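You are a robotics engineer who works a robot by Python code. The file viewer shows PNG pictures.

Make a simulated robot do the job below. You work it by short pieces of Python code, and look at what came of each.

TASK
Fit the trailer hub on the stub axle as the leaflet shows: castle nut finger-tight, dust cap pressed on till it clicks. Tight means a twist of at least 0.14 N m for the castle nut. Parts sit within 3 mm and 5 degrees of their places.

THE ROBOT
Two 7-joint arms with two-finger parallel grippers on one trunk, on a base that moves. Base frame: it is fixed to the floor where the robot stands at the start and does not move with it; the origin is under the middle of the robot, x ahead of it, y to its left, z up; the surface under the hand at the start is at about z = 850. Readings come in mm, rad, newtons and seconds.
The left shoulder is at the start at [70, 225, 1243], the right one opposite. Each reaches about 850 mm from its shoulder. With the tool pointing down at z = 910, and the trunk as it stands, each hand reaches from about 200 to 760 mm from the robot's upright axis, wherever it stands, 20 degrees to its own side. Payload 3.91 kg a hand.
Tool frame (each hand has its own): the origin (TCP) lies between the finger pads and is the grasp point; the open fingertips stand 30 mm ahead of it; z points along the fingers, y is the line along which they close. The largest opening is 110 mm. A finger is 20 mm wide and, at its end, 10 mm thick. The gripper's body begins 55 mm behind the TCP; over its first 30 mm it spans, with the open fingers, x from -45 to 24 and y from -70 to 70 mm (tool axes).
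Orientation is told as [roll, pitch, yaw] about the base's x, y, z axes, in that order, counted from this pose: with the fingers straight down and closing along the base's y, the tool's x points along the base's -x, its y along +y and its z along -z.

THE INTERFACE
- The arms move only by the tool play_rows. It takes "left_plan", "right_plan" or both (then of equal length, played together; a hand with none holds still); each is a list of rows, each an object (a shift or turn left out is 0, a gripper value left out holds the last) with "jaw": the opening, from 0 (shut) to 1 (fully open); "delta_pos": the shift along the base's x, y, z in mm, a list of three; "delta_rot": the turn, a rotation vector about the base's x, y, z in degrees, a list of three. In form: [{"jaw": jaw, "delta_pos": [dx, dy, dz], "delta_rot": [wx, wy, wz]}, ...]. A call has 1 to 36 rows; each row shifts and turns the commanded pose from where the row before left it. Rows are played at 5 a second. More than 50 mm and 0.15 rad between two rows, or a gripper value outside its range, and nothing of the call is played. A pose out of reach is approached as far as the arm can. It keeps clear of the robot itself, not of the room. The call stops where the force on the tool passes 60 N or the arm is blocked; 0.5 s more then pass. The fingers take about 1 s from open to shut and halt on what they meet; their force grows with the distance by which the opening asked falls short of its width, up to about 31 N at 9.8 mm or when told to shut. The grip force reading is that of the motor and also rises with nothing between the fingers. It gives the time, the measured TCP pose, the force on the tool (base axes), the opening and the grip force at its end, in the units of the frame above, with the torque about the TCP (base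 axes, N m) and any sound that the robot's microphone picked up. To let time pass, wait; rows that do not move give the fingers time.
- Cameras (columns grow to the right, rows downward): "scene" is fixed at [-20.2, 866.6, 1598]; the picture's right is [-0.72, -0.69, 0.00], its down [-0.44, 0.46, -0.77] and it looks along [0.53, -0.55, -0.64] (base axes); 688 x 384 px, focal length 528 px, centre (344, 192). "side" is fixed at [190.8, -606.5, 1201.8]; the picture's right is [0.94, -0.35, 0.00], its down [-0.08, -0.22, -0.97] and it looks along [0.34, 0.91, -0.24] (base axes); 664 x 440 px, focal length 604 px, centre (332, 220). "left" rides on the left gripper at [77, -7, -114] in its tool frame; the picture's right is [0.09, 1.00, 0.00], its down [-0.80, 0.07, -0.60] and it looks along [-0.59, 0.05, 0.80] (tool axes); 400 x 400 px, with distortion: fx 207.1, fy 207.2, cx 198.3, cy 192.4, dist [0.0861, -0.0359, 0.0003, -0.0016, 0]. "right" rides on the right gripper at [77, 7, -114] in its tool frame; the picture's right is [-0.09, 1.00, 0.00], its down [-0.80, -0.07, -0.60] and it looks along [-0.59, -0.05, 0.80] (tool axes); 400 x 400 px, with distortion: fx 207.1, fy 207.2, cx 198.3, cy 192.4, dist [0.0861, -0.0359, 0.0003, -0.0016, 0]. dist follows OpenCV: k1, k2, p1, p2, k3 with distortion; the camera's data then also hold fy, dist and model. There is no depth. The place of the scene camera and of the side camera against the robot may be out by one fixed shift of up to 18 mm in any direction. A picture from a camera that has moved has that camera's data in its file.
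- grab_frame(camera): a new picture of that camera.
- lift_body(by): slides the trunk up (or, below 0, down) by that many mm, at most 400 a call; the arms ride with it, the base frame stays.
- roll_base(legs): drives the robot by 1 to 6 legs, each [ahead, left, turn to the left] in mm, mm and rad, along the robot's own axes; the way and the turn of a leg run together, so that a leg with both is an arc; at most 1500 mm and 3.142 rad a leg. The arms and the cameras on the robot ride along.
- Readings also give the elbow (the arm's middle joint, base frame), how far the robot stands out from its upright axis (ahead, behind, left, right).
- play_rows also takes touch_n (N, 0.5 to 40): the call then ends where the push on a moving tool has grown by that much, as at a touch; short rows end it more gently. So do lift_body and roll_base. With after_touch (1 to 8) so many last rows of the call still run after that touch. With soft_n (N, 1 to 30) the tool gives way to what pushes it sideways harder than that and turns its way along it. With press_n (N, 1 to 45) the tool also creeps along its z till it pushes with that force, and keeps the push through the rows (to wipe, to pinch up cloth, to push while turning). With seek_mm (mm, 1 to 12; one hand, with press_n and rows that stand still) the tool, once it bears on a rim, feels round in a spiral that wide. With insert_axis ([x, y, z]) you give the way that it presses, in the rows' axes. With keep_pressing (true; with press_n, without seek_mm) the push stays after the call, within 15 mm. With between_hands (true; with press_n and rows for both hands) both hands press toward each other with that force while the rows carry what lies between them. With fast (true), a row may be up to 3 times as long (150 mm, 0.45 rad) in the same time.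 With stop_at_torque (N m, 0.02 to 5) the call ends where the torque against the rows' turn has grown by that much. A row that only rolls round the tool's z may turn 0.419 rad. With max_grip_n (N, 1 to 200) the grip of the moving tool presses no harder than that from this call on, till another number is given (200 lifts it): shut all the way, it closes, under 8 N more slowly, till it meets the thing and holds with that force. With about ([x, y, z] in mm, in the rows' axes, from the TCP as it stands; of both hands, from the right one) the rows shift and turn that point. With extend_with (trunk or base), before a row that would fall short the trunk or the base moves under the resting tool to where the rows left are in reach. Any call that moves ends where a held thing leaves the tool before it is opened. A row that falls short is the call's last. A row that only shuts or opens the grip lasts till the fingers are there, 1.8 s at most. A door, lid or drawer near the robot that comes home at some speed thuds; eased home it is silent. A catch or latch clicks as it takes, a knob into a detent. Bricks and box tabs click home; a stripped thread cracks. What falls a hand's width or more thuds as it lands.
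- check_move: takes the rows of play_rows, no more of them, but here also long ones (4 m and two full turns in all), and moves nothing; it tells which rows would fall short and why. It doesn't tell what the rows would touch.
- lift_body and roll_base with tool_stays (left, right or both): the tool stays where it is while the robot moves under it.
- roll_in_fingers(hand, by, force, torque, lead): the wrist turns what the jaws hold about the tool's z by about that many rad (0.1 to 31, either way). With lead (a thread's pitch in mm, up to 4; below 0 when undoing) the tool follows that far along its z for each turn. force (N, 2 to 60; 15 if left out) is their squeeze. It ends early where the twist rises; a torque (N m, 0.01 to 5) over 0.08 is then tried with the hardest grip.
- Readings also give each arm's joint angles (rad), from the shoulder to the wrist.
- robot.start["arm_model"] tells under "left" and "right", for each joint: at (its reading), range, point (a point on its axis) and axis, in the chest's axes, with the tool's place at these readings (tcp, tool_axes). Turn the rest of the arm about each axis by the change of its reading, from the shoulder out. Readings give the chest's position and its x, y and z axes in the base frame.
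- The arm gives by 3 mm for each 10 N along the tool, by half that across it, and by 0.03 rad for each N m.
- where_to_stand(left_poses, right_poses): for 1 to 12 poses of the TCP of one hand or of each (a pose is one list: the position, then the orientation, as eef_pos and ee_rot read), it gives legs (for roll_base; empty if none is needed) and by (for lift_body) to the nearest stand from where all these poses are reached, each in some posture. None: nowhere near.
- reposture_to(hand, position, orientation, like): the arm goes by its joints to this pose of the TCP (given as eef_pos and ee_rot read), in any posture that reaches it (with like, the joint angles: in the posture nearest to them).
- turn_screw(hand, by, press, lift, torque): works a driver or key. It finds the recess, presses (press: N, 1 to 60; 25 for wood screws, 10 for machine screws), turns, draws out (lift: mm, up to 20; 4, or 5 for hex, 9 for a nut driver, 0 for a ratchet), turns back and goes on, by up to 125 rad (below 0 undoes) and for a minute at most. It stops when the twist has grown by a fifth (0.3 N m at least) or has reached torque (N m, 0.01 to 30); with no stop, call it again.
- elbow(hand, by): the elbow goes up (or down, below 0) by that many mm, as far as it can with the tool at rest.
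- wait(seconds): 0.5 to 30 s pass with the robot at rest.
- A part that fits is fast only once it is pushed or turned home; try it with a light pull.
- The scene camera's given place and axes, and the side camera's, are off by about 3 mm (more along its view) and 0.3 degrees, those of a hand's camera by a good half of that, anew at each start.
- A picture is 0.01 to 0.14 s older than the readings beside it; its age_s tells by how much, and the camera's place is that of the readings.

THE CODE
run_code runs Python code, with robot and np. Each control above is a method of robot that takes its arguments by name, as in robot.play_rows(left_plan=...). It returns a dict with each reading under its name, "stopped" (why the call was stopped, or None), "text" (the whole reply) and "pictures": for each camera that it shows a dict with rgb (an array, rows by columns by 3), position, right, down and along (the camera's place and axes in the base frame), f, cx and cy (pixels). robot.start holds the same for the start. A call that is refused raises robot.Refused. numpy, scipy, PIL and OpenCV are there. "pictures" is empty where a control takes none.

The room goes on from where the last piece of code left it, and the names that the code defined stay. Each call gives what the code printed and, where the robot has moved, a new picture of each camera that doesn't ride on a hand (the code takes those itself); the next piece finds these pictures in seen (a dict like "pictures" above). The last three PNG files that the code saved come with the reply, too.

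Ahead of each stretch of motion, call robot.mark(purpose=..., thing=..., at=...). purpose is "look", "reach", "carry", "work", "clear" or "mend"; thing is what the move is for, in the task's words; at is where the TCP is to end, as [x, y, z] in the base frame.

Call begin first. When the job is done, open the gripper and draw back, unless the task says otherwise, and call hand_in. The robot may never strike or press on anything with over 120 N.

Request:
begin()

```text
The code runs in /workdir/runs/start0.
time: 0.0
left_eef_pos: [413.6, 400.0, 1229.4]
left_ee_rot: [-0.002, 0.002, 0.0]
left_force: [0.7, -0.1, 0.3]
left_torque: [0.0, 0.0, 0.03]
left_opening: 110.2
left_grip_force: 0.1
left_joint angles: [-0.091, 2.447, 0.236, 1.737, -1.464, 0.867, 1.939]
left_elbow: [111.7, 412.4, 1474.0]
right_eef_pos: [374.6, -14.3, 1150.1]
right_ee_rot: [-0.001, 0.003, 0.0]
right_force: [-0.3, -0.1, 0.0]
right_torque: [0.02, 0.04, 0.01]
right_opening: 109.9
right_grip_force: 0.0
right_joint angles: [2.487, 0.279, -1.944, 1.976, -1.115, 0.763, -3.004]
right_elbow: [253.1, -291.5, 1473.9]
trunk travel left (down, up): [-738.0, 202.0]
robot x, y, heading: [-0.2, -1.2, 0.005]
stands out: [461.0, 265.0, 492.0, 353.0]
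chest position: [4.8, 1.2, 1243.5]
chest axes: [[1.0, 0.0, -0.0032], [0.0, 1.0, -0.0014], [0.0032, 0.0014, 1.0]]
at 0 s; pictures: scene, side
```

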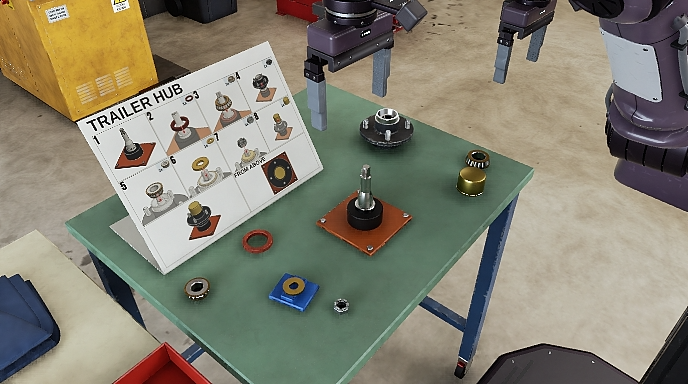

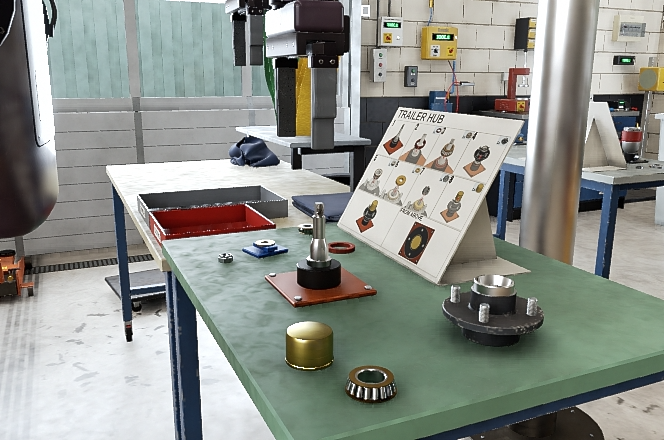

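```python
from PIL import Image
import cv2
print(robot.start.keys())
P={}
for c in ['scene','side','left','right']:
    r=robot.grab_frame(camera=c)
    P[c]=r['pictures'][c]
    print(c,{k:v for k,v in P[c].items() if k!='rgb'})
def save(rgb,name,box=None,s=1):
    im=Image.fromarray(np.asarray(rgb).astype(np.uint8))
    if box: im=im.crop(box)
    im=im.resize((int(im.width*s),int(im.height*s)),Image.LANCZOS)
    im.save(name)
save(P['scene']['rgb'],'a.png',(70,30,340,280),4.5)
save(P['left']['rgb'],'l.png',None,2.5)
save(P['right']['rgb'],'r.png',None,2.5)
print(robot.start['arm_model'])
```

```text
dict_keys(['stopped', 'text', 'time', 'left_eef_pos', 'left_ee_rot', 'left_force', 'left_torque', 'left_opening', 'left_grip_force', 'left_joint angles', 'left_elbow', 'right_eef_pos', 'right_ee_rot', 'right_force', 'right_torque', 'right_opening', 'right_grip_force', 'right_joint angles', 'right_elbow', 'trunk travel left (down, up)', 'robot x, y, heading', 'stands out', 'chest position', 'chest axes', 'pictures', 'arm_model'])
scene {'position': array([ -20.2,  866.6, 1598. ]), 'right': array([-0.7221, -0.6918,  0.    ]), 'down': array([-0.4435,  0.4629, -0.7675]), 'along': array([ 0.5309, -0.5542, -0.6411]), 'f': 527.5, 'cx': 344.0, 'cy': 192.0, 'age_s': 0.094}
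side {'position': array([ 190.8, -606.5, 1201.8]), 'right': array([ 0.9373, -0.3486,  0.    ]), 'down': array([-0.0836, -0.2247, -0.9708]), 'along': array([ 0.3385,  0.9099, -0.2397]), 'f': 604.4, 'cx': 332.0, 'cy': 220.0, 'age_s': 0.098}
left {'position': array([ 336.7,  395.5, 1343.4]), 'right': array([-8.85e-02,  9.96e-01, -7.00e-04]), 'down': array([0.8024, 0.0718, 0.5924]), 'along': array([ 0.5902,  0.0519, -0.8056]), 'f': 207.1, 'cx': 198.3, 'cy': 192.4, 'fy': 207.2, 'dist': array([ 0.0861, -0.0359,  0.0003, -0.0016,  0.    ]), 'model': 'radial', 'age_s': 0.043}
right {'position': array([ 299.4,   -8.5, 1263.4]), 'right': array([ 8.760e-02,  9.961e-01, -9.000e-04]), 'down': array([ 0.801 , -0.0699,  0.5947]), 'along': array([ 0.5923, -0.0528, -0.8039]), 'f': 207.1, 'cx': 198.3, 'cy': 192.4, 'fy': 207.2, 'dist': array([ 0.0861, -0.0359,  0.0003, -0.0016,  0.    ]), 'model': 'radial', 'age_s': 0.025}
{'left': {'at': [-0.09146, 2.44608, 0.23544, 1.73625, -1.46416, 0.8683, 1.93906], 'range': [[-1.15192, 2.96706], [-0.40143, 2.56563], [-2.56563, 2.56563], [0.03491, 2.51327], [-1.46608, 1.46608], [-2.00713, 2.00713], [-3.00197, 3.00197]], 'point': [[66.0, 153.2, 0.6], [66.0, 223.2, 0.7], [72.1, 280.8, 69.6], [105.9, 411.6, 231.7], [383.3, 343.2, 228.7], [404.2, 396.7, 180.5], [404.5, 396.8, 125.5]], 'axis': [[0.0, -1.0, -0.0014], [0.9961, 0.0001, -0.0881], [-0.0677, -0.6397, -0.7657], [0.1775, 0.7475, -0.6401], [-0.2285, -0.6014, -0.7656], [-0.9329, 0.3601, -0.0045], [-0.0055, -0.0018, 1.0]], 'slides': [False, False, False, False, False, False, False], 'tcp': [405.2, 397.0, -9.5], 'tool_axes': [[-1.0, 0.0001, -0.0055], [0.0001, 1.0, 0.0018], [0.0055, 0.0018, -1.0]]}, 'right': {'at': [2.4864, 0.27995, -1.94395, 1.97659, -1.11457, 0.76341, -3.00319], 'range': [[-1.15192, 2.96706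], [-0.40143, 2.56563], [-2.56563, 2.56563], [0.03491, 2.51327], [-1.46608, 1.46608], [-2.00713, 2.00713], [-3.00197, 3.00197]], 'point': [[66.0, -156.8, 0.2], [66.0, -226.8, 0.1], [118.5, -251.7, 68.8], [249.8, -292.1, 228.9], [315.2, -24.5, 152.8], [366.9, -17.3, 98.9], [367.2, -17.2, 43.9]], 'axis': [[0.0, -1.0, -0.0014], [0.7949, 0.0009, -0.6067], [0.5831, -0.2774, 0.7636], [-0.6791, 0.3495, 0.6455], [0.7118, 0.0984, 0.6955], [-0.138, 0.9904, 0.0011], [0.0055, 0.0018, -1.0]], 'slides': [False, False, False, False, False, False, False], 'tcp': [367.9, -16.9, -91.1], 'tool_axes': [[-1.0, 0.0, -0.0055], [0.0, 1.0, 0.0018], [0.0055, 0.0018, -1.0]]}}
at 0 s; pictures: a.png, l.png, r.png
```

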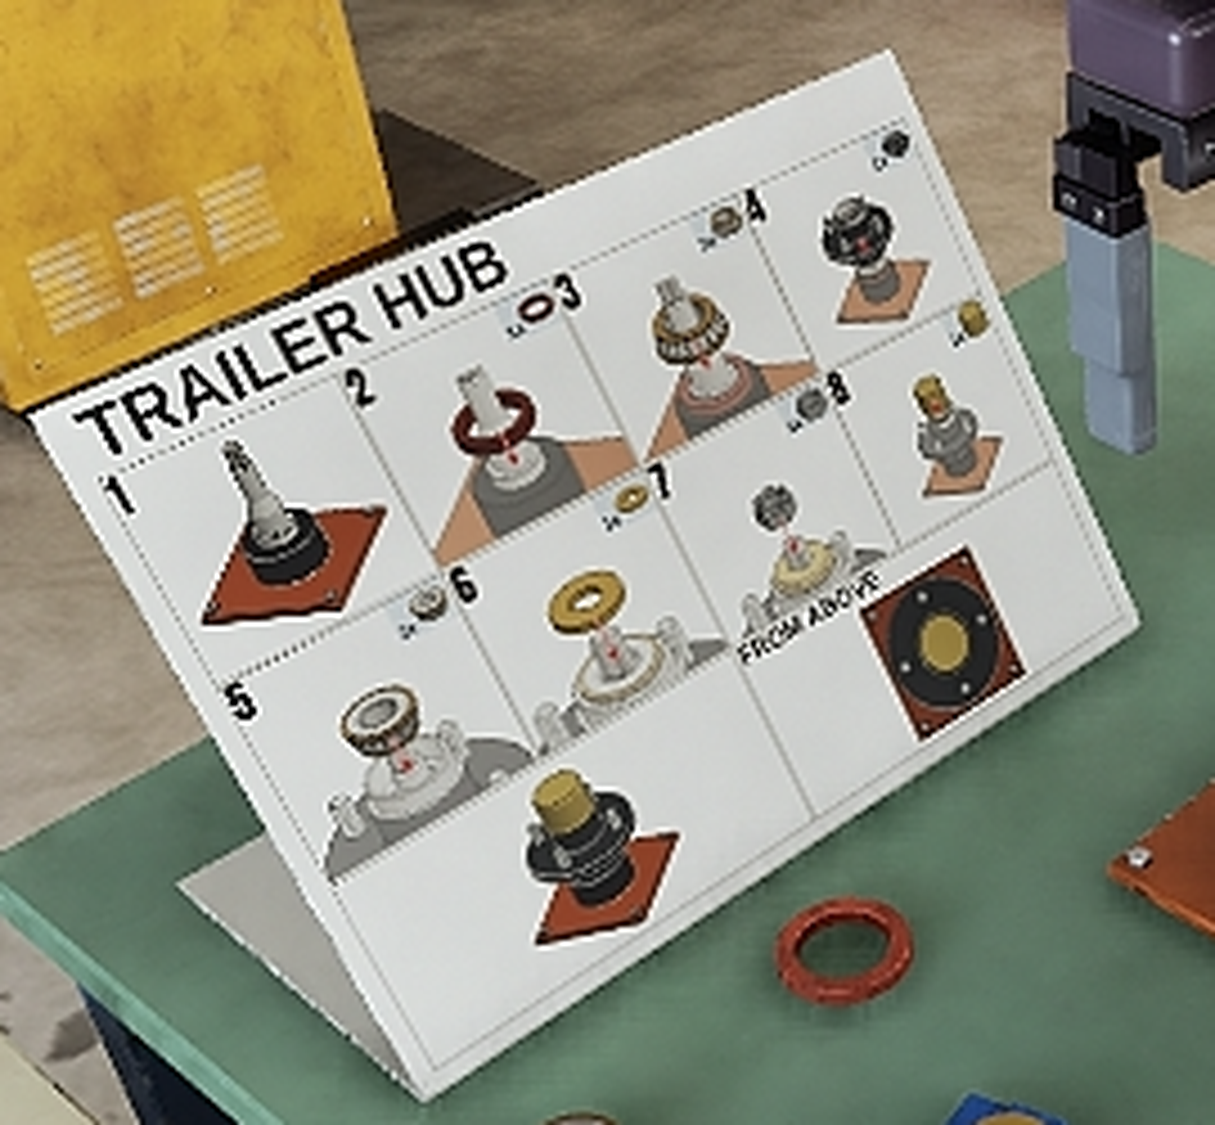

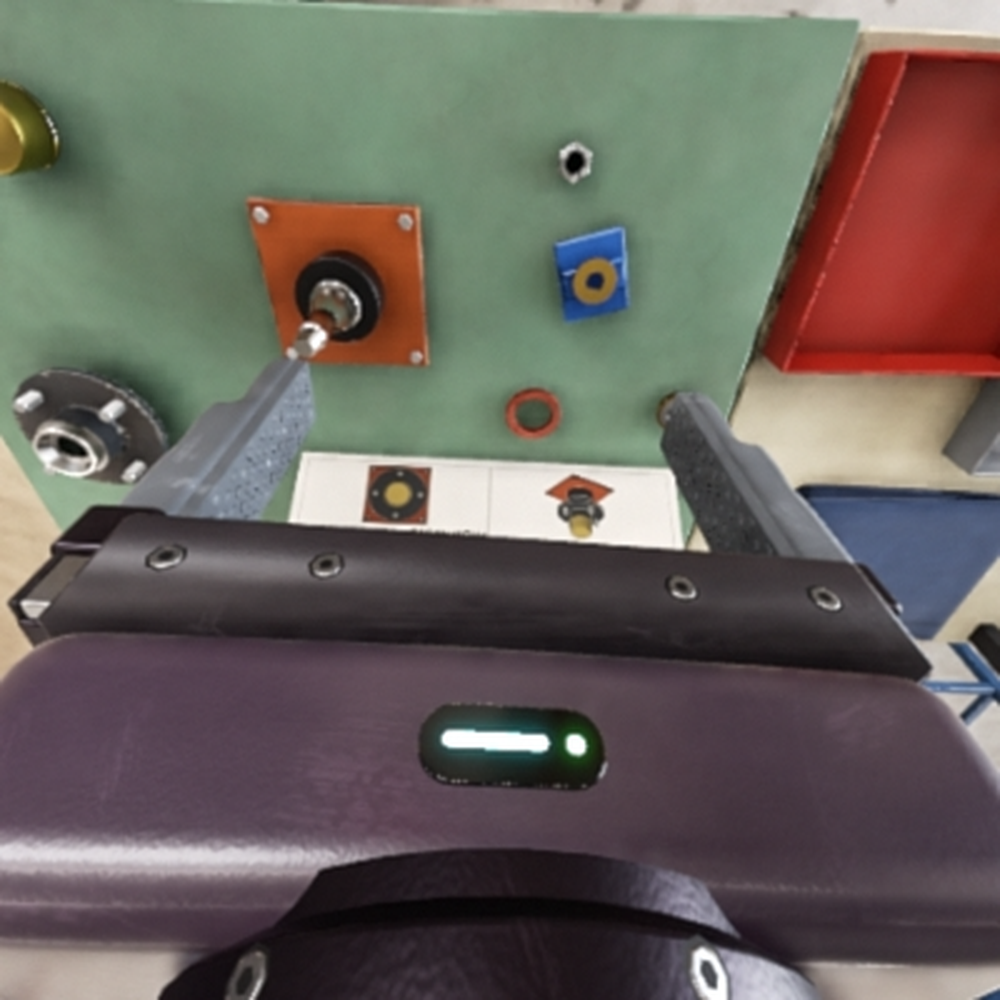

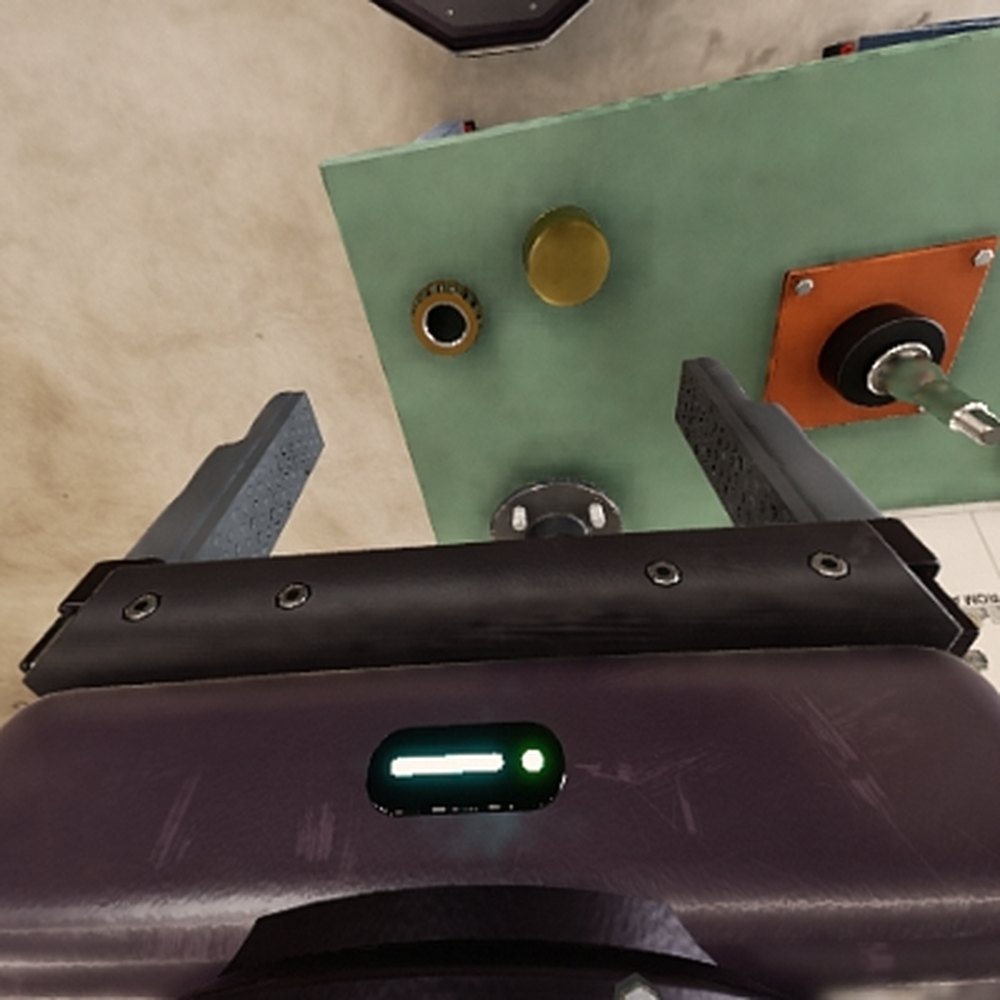

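```python
def grab(c,n=6):
    acc=[];
    for i in range(n):
        p=robot.grab_frame(camera=c)['pictures'][c]; acc.append(p['rgb'].astype(float))
    p=dict(p); p['rgb']=np.mean(acc,0); p['std']=np.std(acc,0).mean()
    return p
for c in ['scene','side','left','right']:
    P[c]=grab(c); print(P[c]['std'])
P0=dict(P)
save(P['scene']['rgb'],'a.png',(170,90,510,330),4)
save(P['side']['rgb'],'b.png',(200,180,560,420),4)
save(P['side']['rgb'],'c.png',(330,95,530,295),6)
```

```text
0.6604161351257115
0.6674172044711957
3.30628098165639
2.1064054244721535
at 0 s; pictures: a.png, b.png, c.png
```

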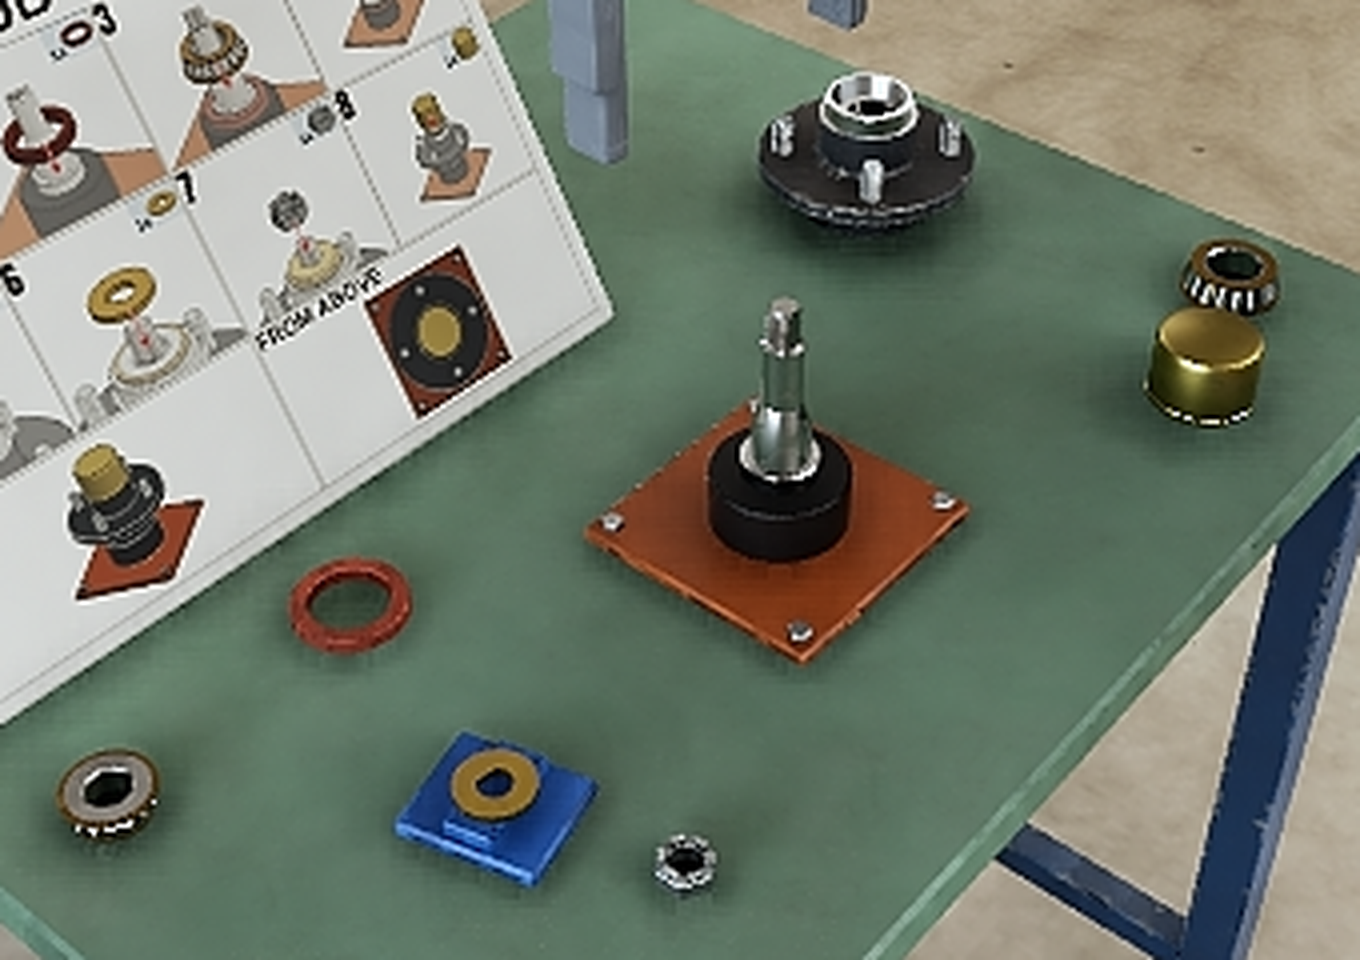

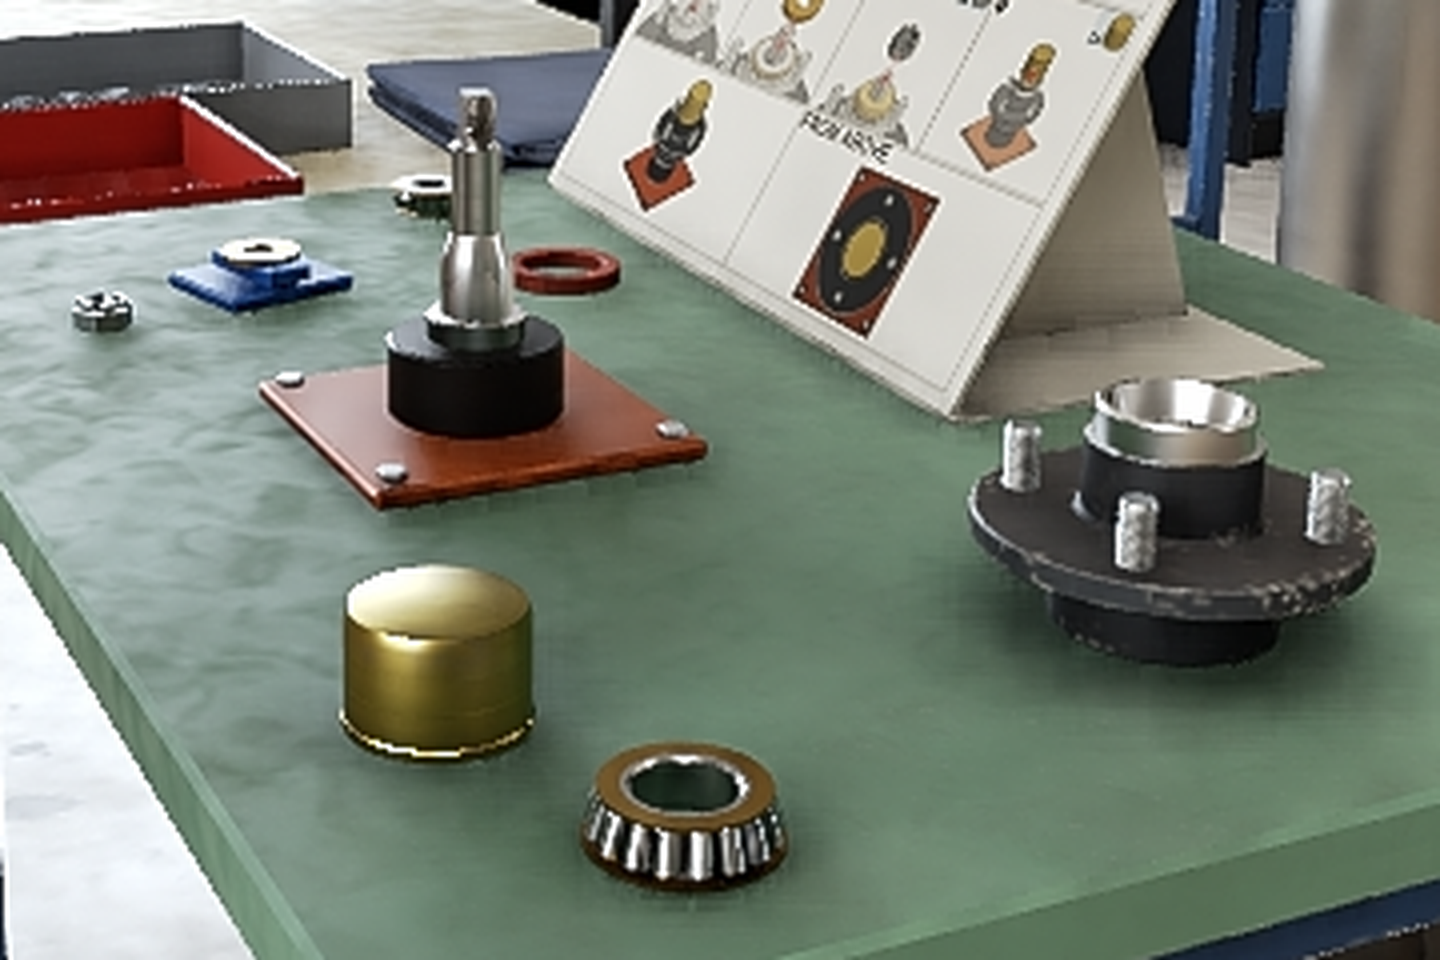

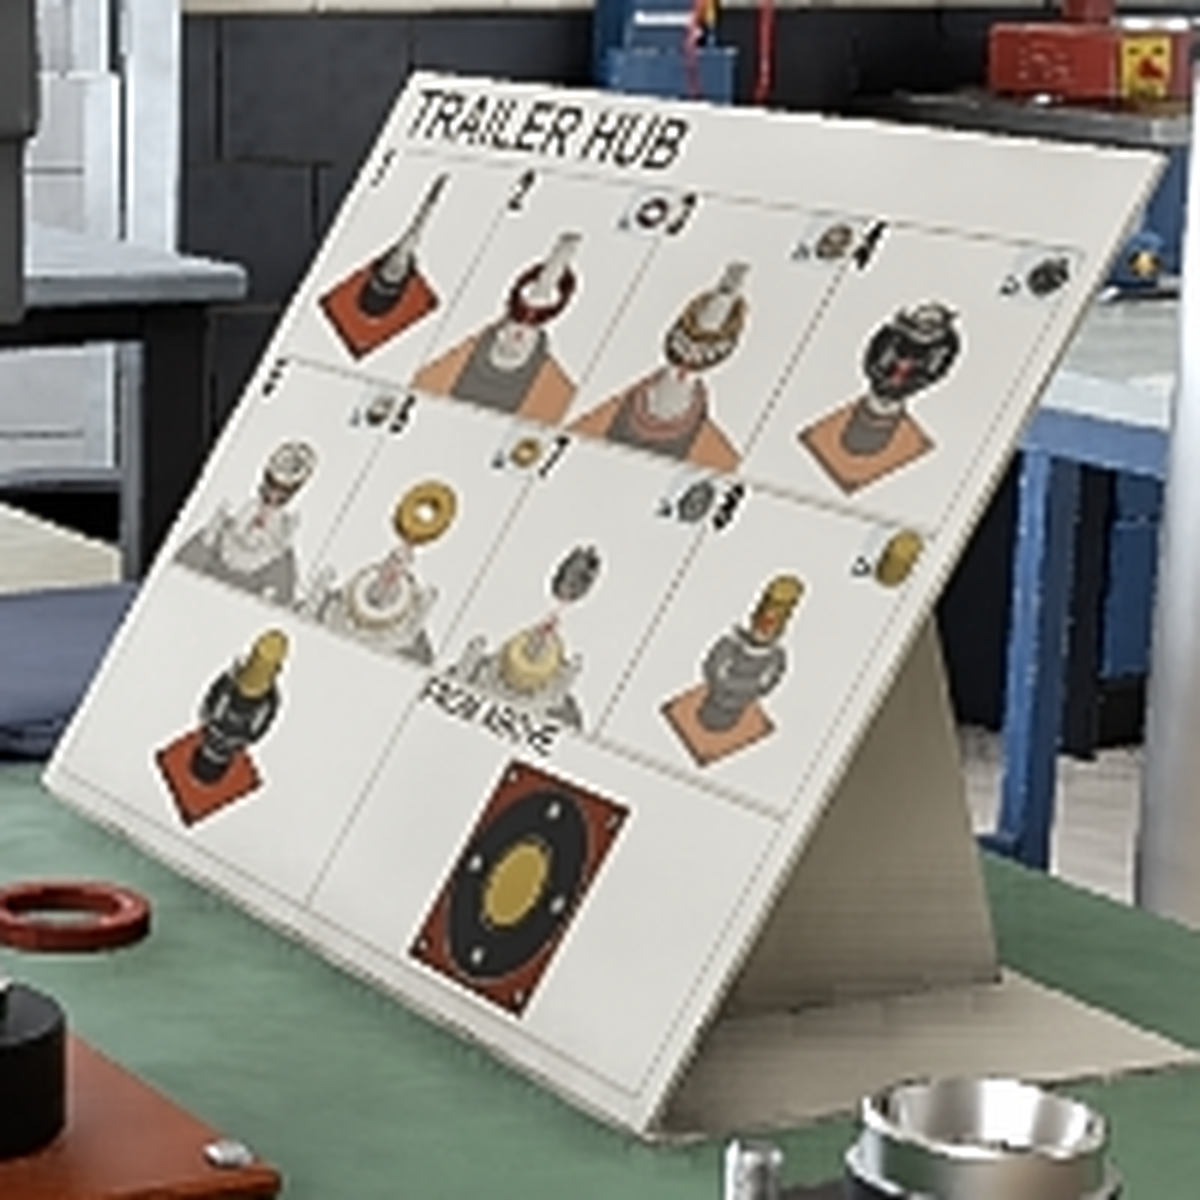

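```python
save(P['left']['rgb'],'a.png',(90,45,290,195),7)
save(P['right']['rgb'],'b.png',(150,70,400,230),5.6)
ims=[Image.fromarray(P['scene']['rgb'].astype(np.uint8)).crop(b).resize((600,600),Image.BICUBIC) for b in [(346,155,386,195),(274,266,314,306)]]
ims+=[Image.fromarray(P['side']['rgb'].astype(np.uint8)).crop((300,195,340,235)).resize((600,600),Image.BICUBIC),Image.fromarray(P['left']['rgb'].astype(np.uint8)).crop((218,92,258,132)).resize((600,600),Image.BICUBIC)]
def tile(ims,name,cols=2):
    w,h=ims[0].size; rows=(len(ims)+cols-1)//cols
    o=Image.new('RGB',(w*cols,h*rows))
    for i,m in enumerate(ims): o.paste(m,((i%cols)*w,(i//cols)*h))
    o.save(name)
tile(ims,'c.png')
```

```text
at 0 s; pictures: a.png, b.png, c.png
```

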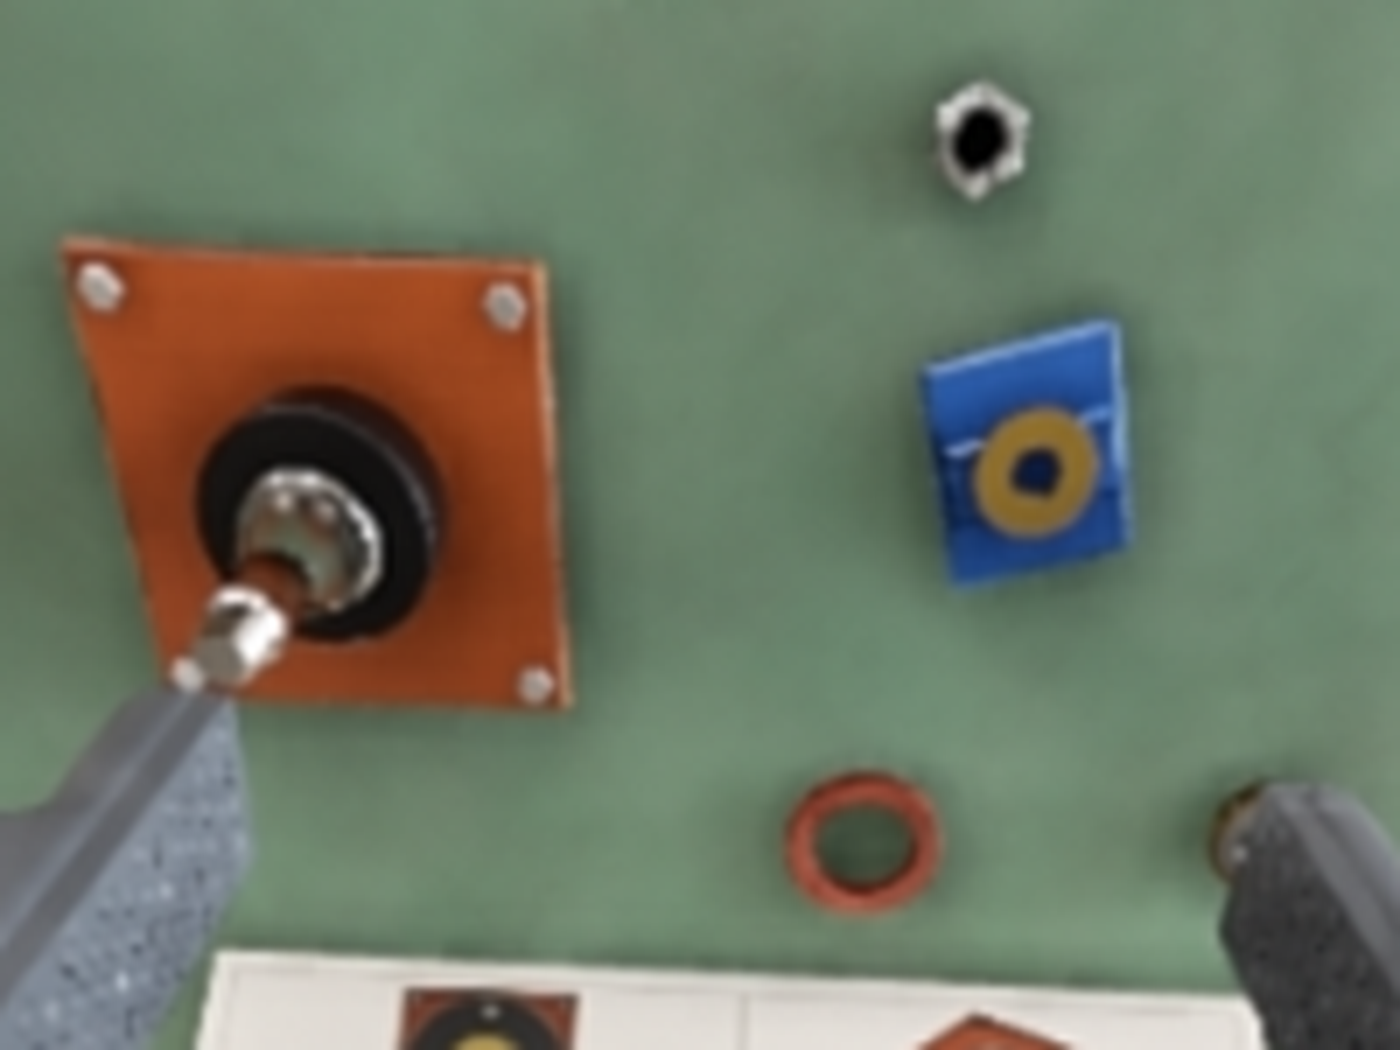

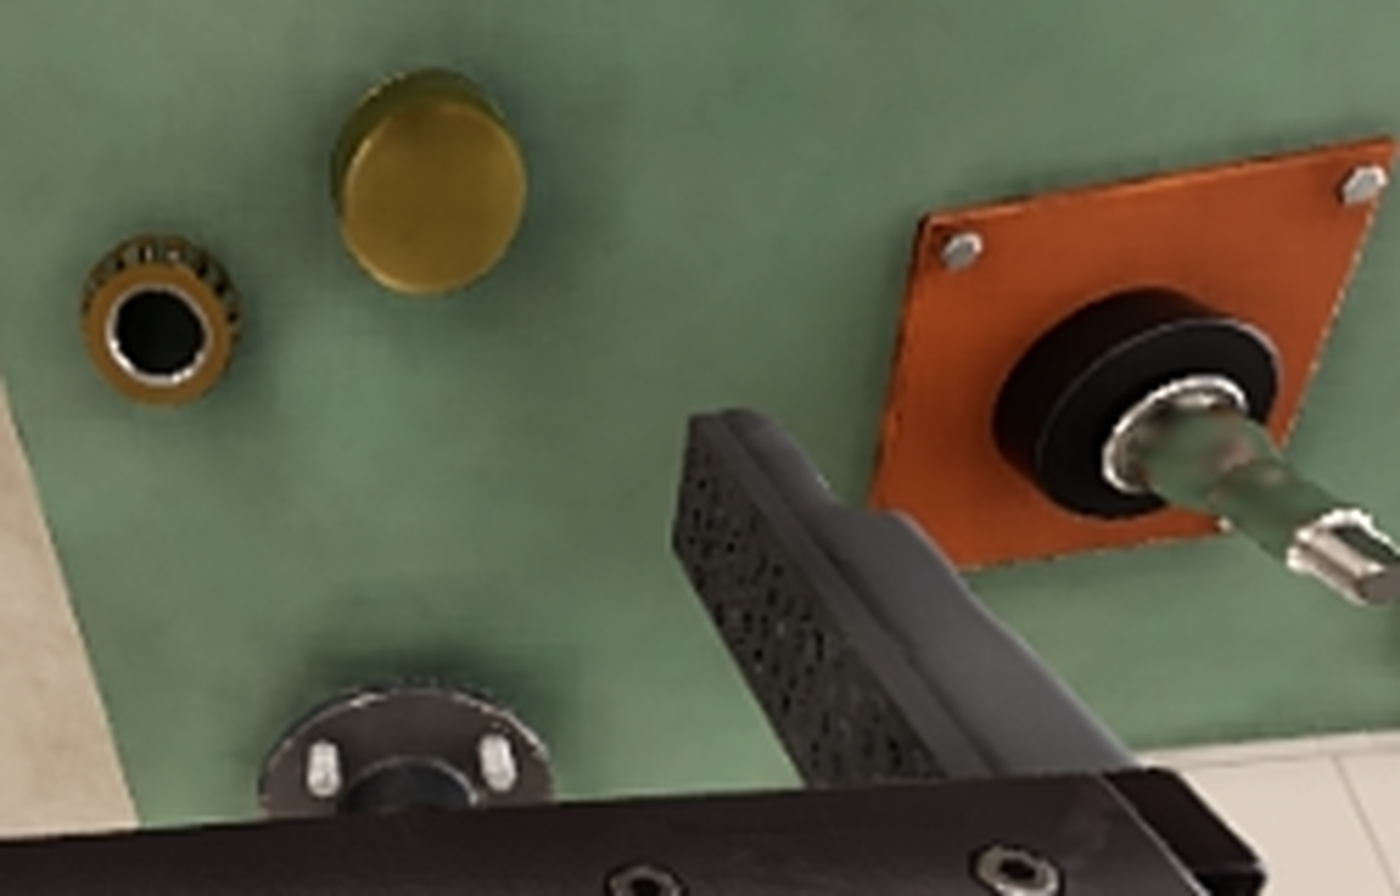

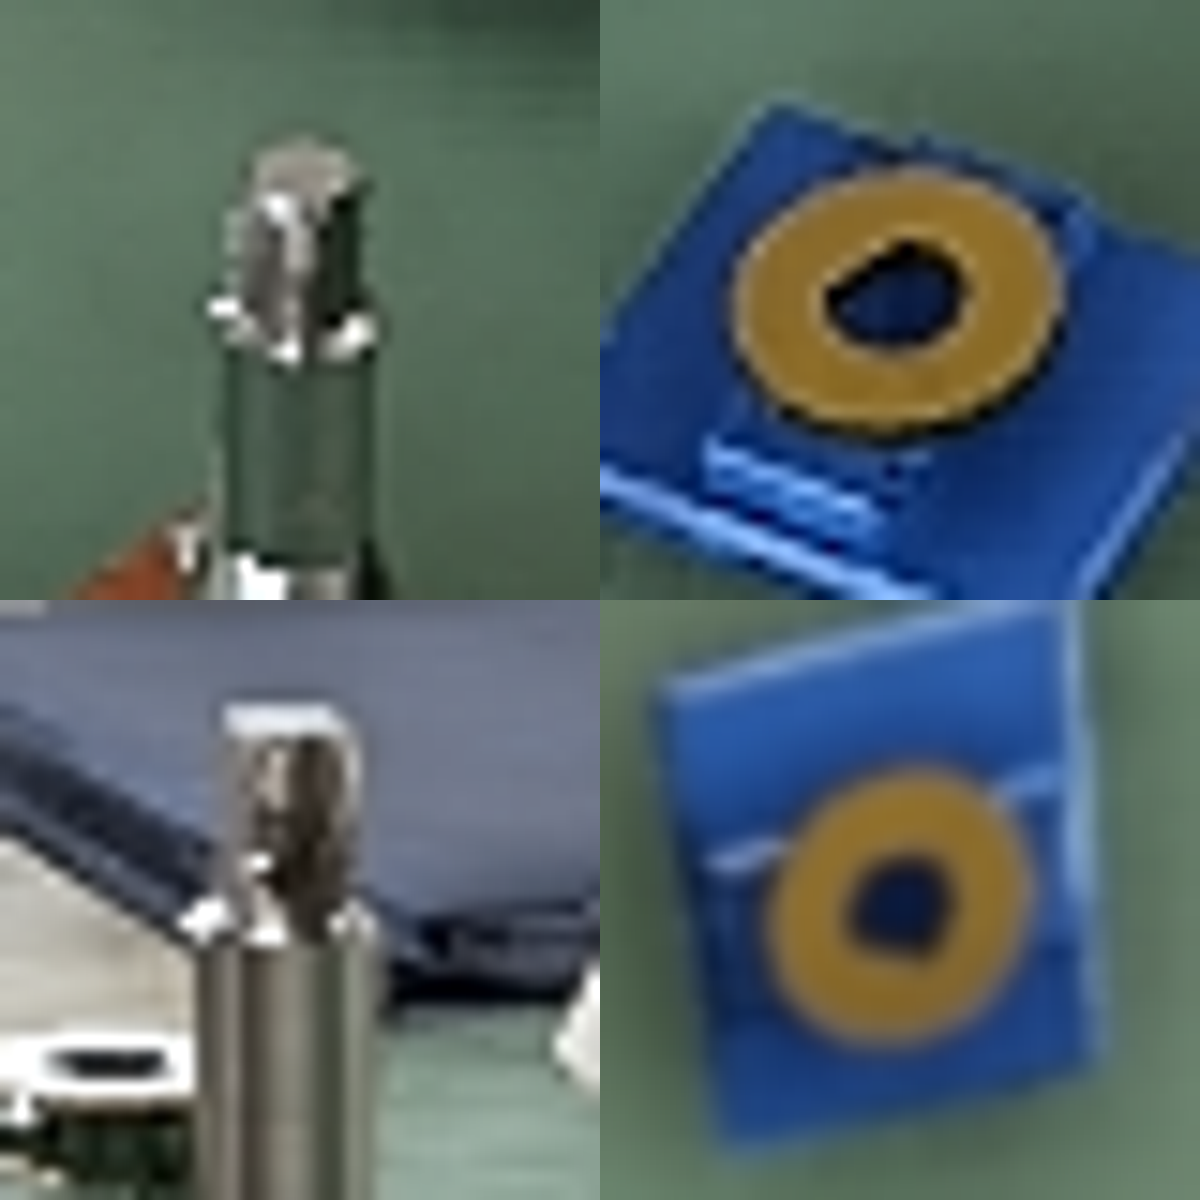

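```python
from scipy.optimize import least_squares
from scipy.spatial.transform import Rotation as Rot
np.set_printoptions(precision=2,suppress=True,linewidth=150)
def camR(p):
    M=np.array([p['right'],p['down'],p['along']],float); U,_,V=np.linalg.svd(M); return U@V
def proj(p,X):
    X=np.atleast_2d(np.array(X,float)); c=(X-p['position'])@camR(p).T
    x=c[:,0]/c[:,2]; y=c[:,1]/c[:,2]
    if 'dist' in p:
        k1,k2,p1,p2,k3=p['dist']; r2=x*x+y*y; k=1+k1*r2+k2*r2**2+k3*r2**3
        x,y=x*k+2*p1*x*y+p2*(r2+2*x*x), y*k+p1*(r2+2*y*y)+2*p2*x*y
    return np.stack([p['f']*x+p['cx'],p.get('fy',p['f'])*y+p['cy']],1)
def ray(p,uv):
    uv=np.atleast_2d(np.array(uv,float))
    x0=(uv[:,0]-p['cx'])/p['f']; y0=(uv[:,1]-p['cy'])/p.get('fy',p['f']); x,y=x0.copy(),y0.copy()
    if 'dist' in p:
        k1,k2,p1,p2,k3=p['dist']
        for i in range(20):
            r2=x*x+y*y; k=1+k1*r2+k2*r2**2+k3*r2**3
            x,y=(x0-2*p1*x*y-p2*(r2+2*x*x))/k,(y0-p1*(r2+2*y*y)-2*p2*x*y)/k
    d=np.stack([x,y,np.ones_like(x)],1)@camR(p); return d/np.linalg.norm(d,axis=1)[:,None]
def onz(p,uv,z):
    d=ray(p,uv); return p['position']+d*((z-p['position'][2])/d[:,2])[:,None]
def adj(p,v):
    q=dict(p); R=Rot.from_rotvec(np.radians(v[3:6])).as_matrix(); M=camR(p)@R.T
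    q['position']=p['position']+v[:3]; q['right'],q['down'],q['along']=M; return q
T={'scene':(4,170,90),'side':(4,200,180),'left':(7,90,45),'right':(5.6,150,70)}
obs={'B1':dict(scene=(943,499),side=(391,470),left=(97,290),right=(963,252)),
'B2':dict(scene=(799,630),side=(290,377),left=(504,308),right=(1366,186)),
'B3':dict(scene=(612,521),left=(535,686)),
'B4':dict(side=(672,428),left=(186,677)),
'top':dict(scene=(785,304),side=(476,91),left=(220,662),right=(1382,585)),
'washer':dict(scene=(494,783),side=(257,250),left=(1036,471)),
'seal':dict(scene=(351,601),side=(567,263),left=(863,848)),
'nut':dict(scene=(686,858),side=(102,303),left=(982,142)),
'ib':dict(scene=(1233,264),side=(686,783),right=(157,335)),
'cap':dict(scene=(1211,336),side=(438,600),right=(434,198)),
'hub':dict(scene=(871,97),side=(1177,402),left=((65/2.5-90)*7,(452/2.5-45)*7)),
'ob':dict(scene=(108,786),side=(429,185)),
'corner':dict(scene=((535-170)*4,(168-90)*4),right=((322/2.5-150)*5.6,(165/2.5-70)*5.6)),
'C1':dict(scene=(969,508),side=(381,494),left=(62,243),right=(924,219)),
'C2':dict(scene=(803,655),side=(260,385),left=(543,264),right=(1397,140)),
'C3':dict(scene=(585,531),left=(570,708)),
}
names=list(obs); cams=list(T)
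def res(v):
    out=[]; C={c:adj(P0[c],v[6*i:6*i+6]) for i,c in enumerate(cams)}
    for j,n in enumerate(names):
        X=v[24+3*j:27+3*j]
        for c,uv in obs[n].items():
            s,a,b=T[c]; out+=list((proj(C[c],X)[0]-(np.array(uv)/s+[a,b]))/0.4)
    for i,c in enumerate(cams):
        out+=list(v[6*i:6*i+3]/(10 if i<2 else 1.5))+list(v[6*i+3:6*i+6]/(0.3 if i<2 else 0.17))
    return np.array(out)
s=least_squares(res,np.r_[np.zeros(24),np.tile([450,200,870],len(names))])
for i,c in enumerate(cams): print(c,s.x[6*i:6*i+6])
for j,n in enumerate(names): print(n,s.x[24+3*j:27+3*j])
print(s.cost,np.abs(s.fun).max())
CA={c:s.x[6*i:6*i+6] for i,c in enumerate(cams)}
```

```text
scene [ -0.23   1.64 -15.33   0.1   -0.07  -0.03]
side [ -4.11  -6.7  -11.69   0.07   0.15  -0.12]
left [-0.01 -0.29  0.91 -0.02  0.    0.12]
right [ 0.11  0.41 -0.3  -0.08  0.01 -0.05]
B1 [438.8  208.82 858.44]
B2 [431.01 327.94 858.21]
B3 [550.32 335.11 856.57]
B4 [557.46 215.44 857.17]
top [495.13 271.47 987.15]
washer [460.31 494.88 865.76]
seal [606.56 459.32 852.37]
nut [377.01 461.88 857.34]
ib [439.38 -60.5  863.49]
cap [398.2   32.59 885.4 ]
hub [650.55  18.38 921.29]
ob [586.33 610.46 859.37]
corner [ 331.44 -129.14  848.2 ]
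C1 [429.89 198.   852.51]
C2 [420.1  336.77 853.09]
C3 [558.6  346.79 852.48]
26.873319195964264 1.9305515229299886
at 0 s; pictures: none, as the robot has not moved
```

```python
C0={c:adj(P0[c],CA[c]) for c in cams}
def circ(x,y,z,d,n=72):
    t=np.linspace(0,2*np.pi,n); return np.stack([x+d/2*np.cos(t),y+d/2*np.sin(t),z+0*t],1)
def view(p,ctr,half,curves=(),size=700,col=(255,0,255)):
    uv=proj(p,ctr)[0] if len(ctr)==3 else np.array(ctr)
    b=(int(uv[0]-half),int(uv[1]-half)); s=size/(2*half)
    im=np.array(Image.fromarray(np.clip(p['rgb'],0,255).astype(np.uint8)).crop((b[0],b[1],b[0]+2*half,b[1]+2*half)).resize((size,size),Image.BICUBIC))
    for c in curves:
        q=(proj(p,c)-b)*s
        for k in q: cv2.circle(im,(int(k[0]*16),int(k[1]*16)),18,col,-1,cv2.LINE_AA,4)
    cv2.putText(im,f'{b} x{s:.2f}',(5,18),0,0.55,(255,255,0),1,cv2.LINE_AA)
    return Image.fromarray(im)
def ring_from(p,xy,uL,uR,t):
    # left and right ends of a level circle -> height, diameter, centre
    s,a,b=t; pts=[]
    for uv in (uL,uR):
        d=ray(p,np.array(uv)/s+[a,b])[0]; n=np.r_[np.array(xy)-p['position'][:2],0]; n/=np.linalg.norm(n)
        pts.append(p['position']+d*((np.r_[xy,0]-p['position'])@n)/(d@n))
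    return np.mean(pts,0), np.linalg.norm(pts[0]-pts[1])
S=C0['side'];t=T['side']
for n,xy,L in [('axle',(494.5,271.7),[((388,410),(564,407)),((386,341),(565,339)),((424,317),(527,317)),((440,311),(513,311)),((438,268),(512,268)),((450,232),(502,232)),((450,147),(501,147)),((459,98),(496,98))]),
  ('hub',(650.5,18.4),[((1093,402),(1260,403)),((1084,440),(1267,440)),((1081,508),(1262,510)),((969,510),(1376,535)),((1050,615),(1280,625))]),
  ('cap',(398.2,32.6),[((343,603),(532,603)),((338,718),(538,718))]),
  ('ib',(439.4,-60.5),[((595,787),(778,783)),((580,842),(790,840)),((630,785),(742,783))]),
  ('seal',(606.5,459.3),[((512,264),(621,264)),((512,279),(621,279))]),
  ('washer',(460.3,494.9),[((212,251),(302,250))]),
  ('nut',(377,461.9),[((72,302),(133,302)),((72,323),(133,323))])]:
    for a,b in L: print(n,*ring_from(S,xy,a,b,t))
tile([view(S,(494.5,271.7,930),50),view(S,(460,495,860),28),view(S,(586,610,855),20),view(S,(377,462,852),14)],'a.png')
S=C0['scene']
tile([view(S,(606.5,459.3,852),22),view(S,(650,18,900),32),view(S,(586,610,855),20),view(S,(377,462,852),14)],'b.png')
```

```text
axle [494.28 271.78 854.31] 72.04977189659047
axle [494.32 271.76 883.74] 72.75100209104217
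axle [494.38 271.74 893.52] 41.76084637626871
axle [494.77 271.61 896.06] 29.579696250493726
axle [494.34 271.76 914.22] 29.851036241779394
axle [494.83 271.58 929.28] 20.899247547595373
axle [494.91 271.56 964.43] 20.319710349837855
axle [495.81 271.24 984.41] 14.66914408971728
hub [650.26  18.57 921.14] 53.174317882410755
hub [650.59  18.34 908.08] 58.51855222788387
hub [650.72  18.24 883.72] 58.317348761024235
hub [650.26  18.57 878.95] 131.26513864743777
hub [650.75  18.21 843.79] 74.99760573411203
cap [398.3   32.57 884.45] 57.22232881570446
cap [398.02  32.66 846.41] 61.30728012182487
ib [439.24 -60.43 862.84] 50.43129802998992
ib [439.04 -60.34 845.73] 58.204453247043105
ib [439.16 -60.39 863.14] 30.856469866106295
seal [607.43 458.93 852.84] 54.044047578528414
seal [607.44 458.93 845.08] 54.12778551911678
washer [459.62 495.07 865.39] 43.59974541380828
nut [377.32 461.84 857.93] 27.888965250477227
nut [376.88 461.92 847.75] 27.94835275537304
at 0 s; pictures: a.png, b.png
```

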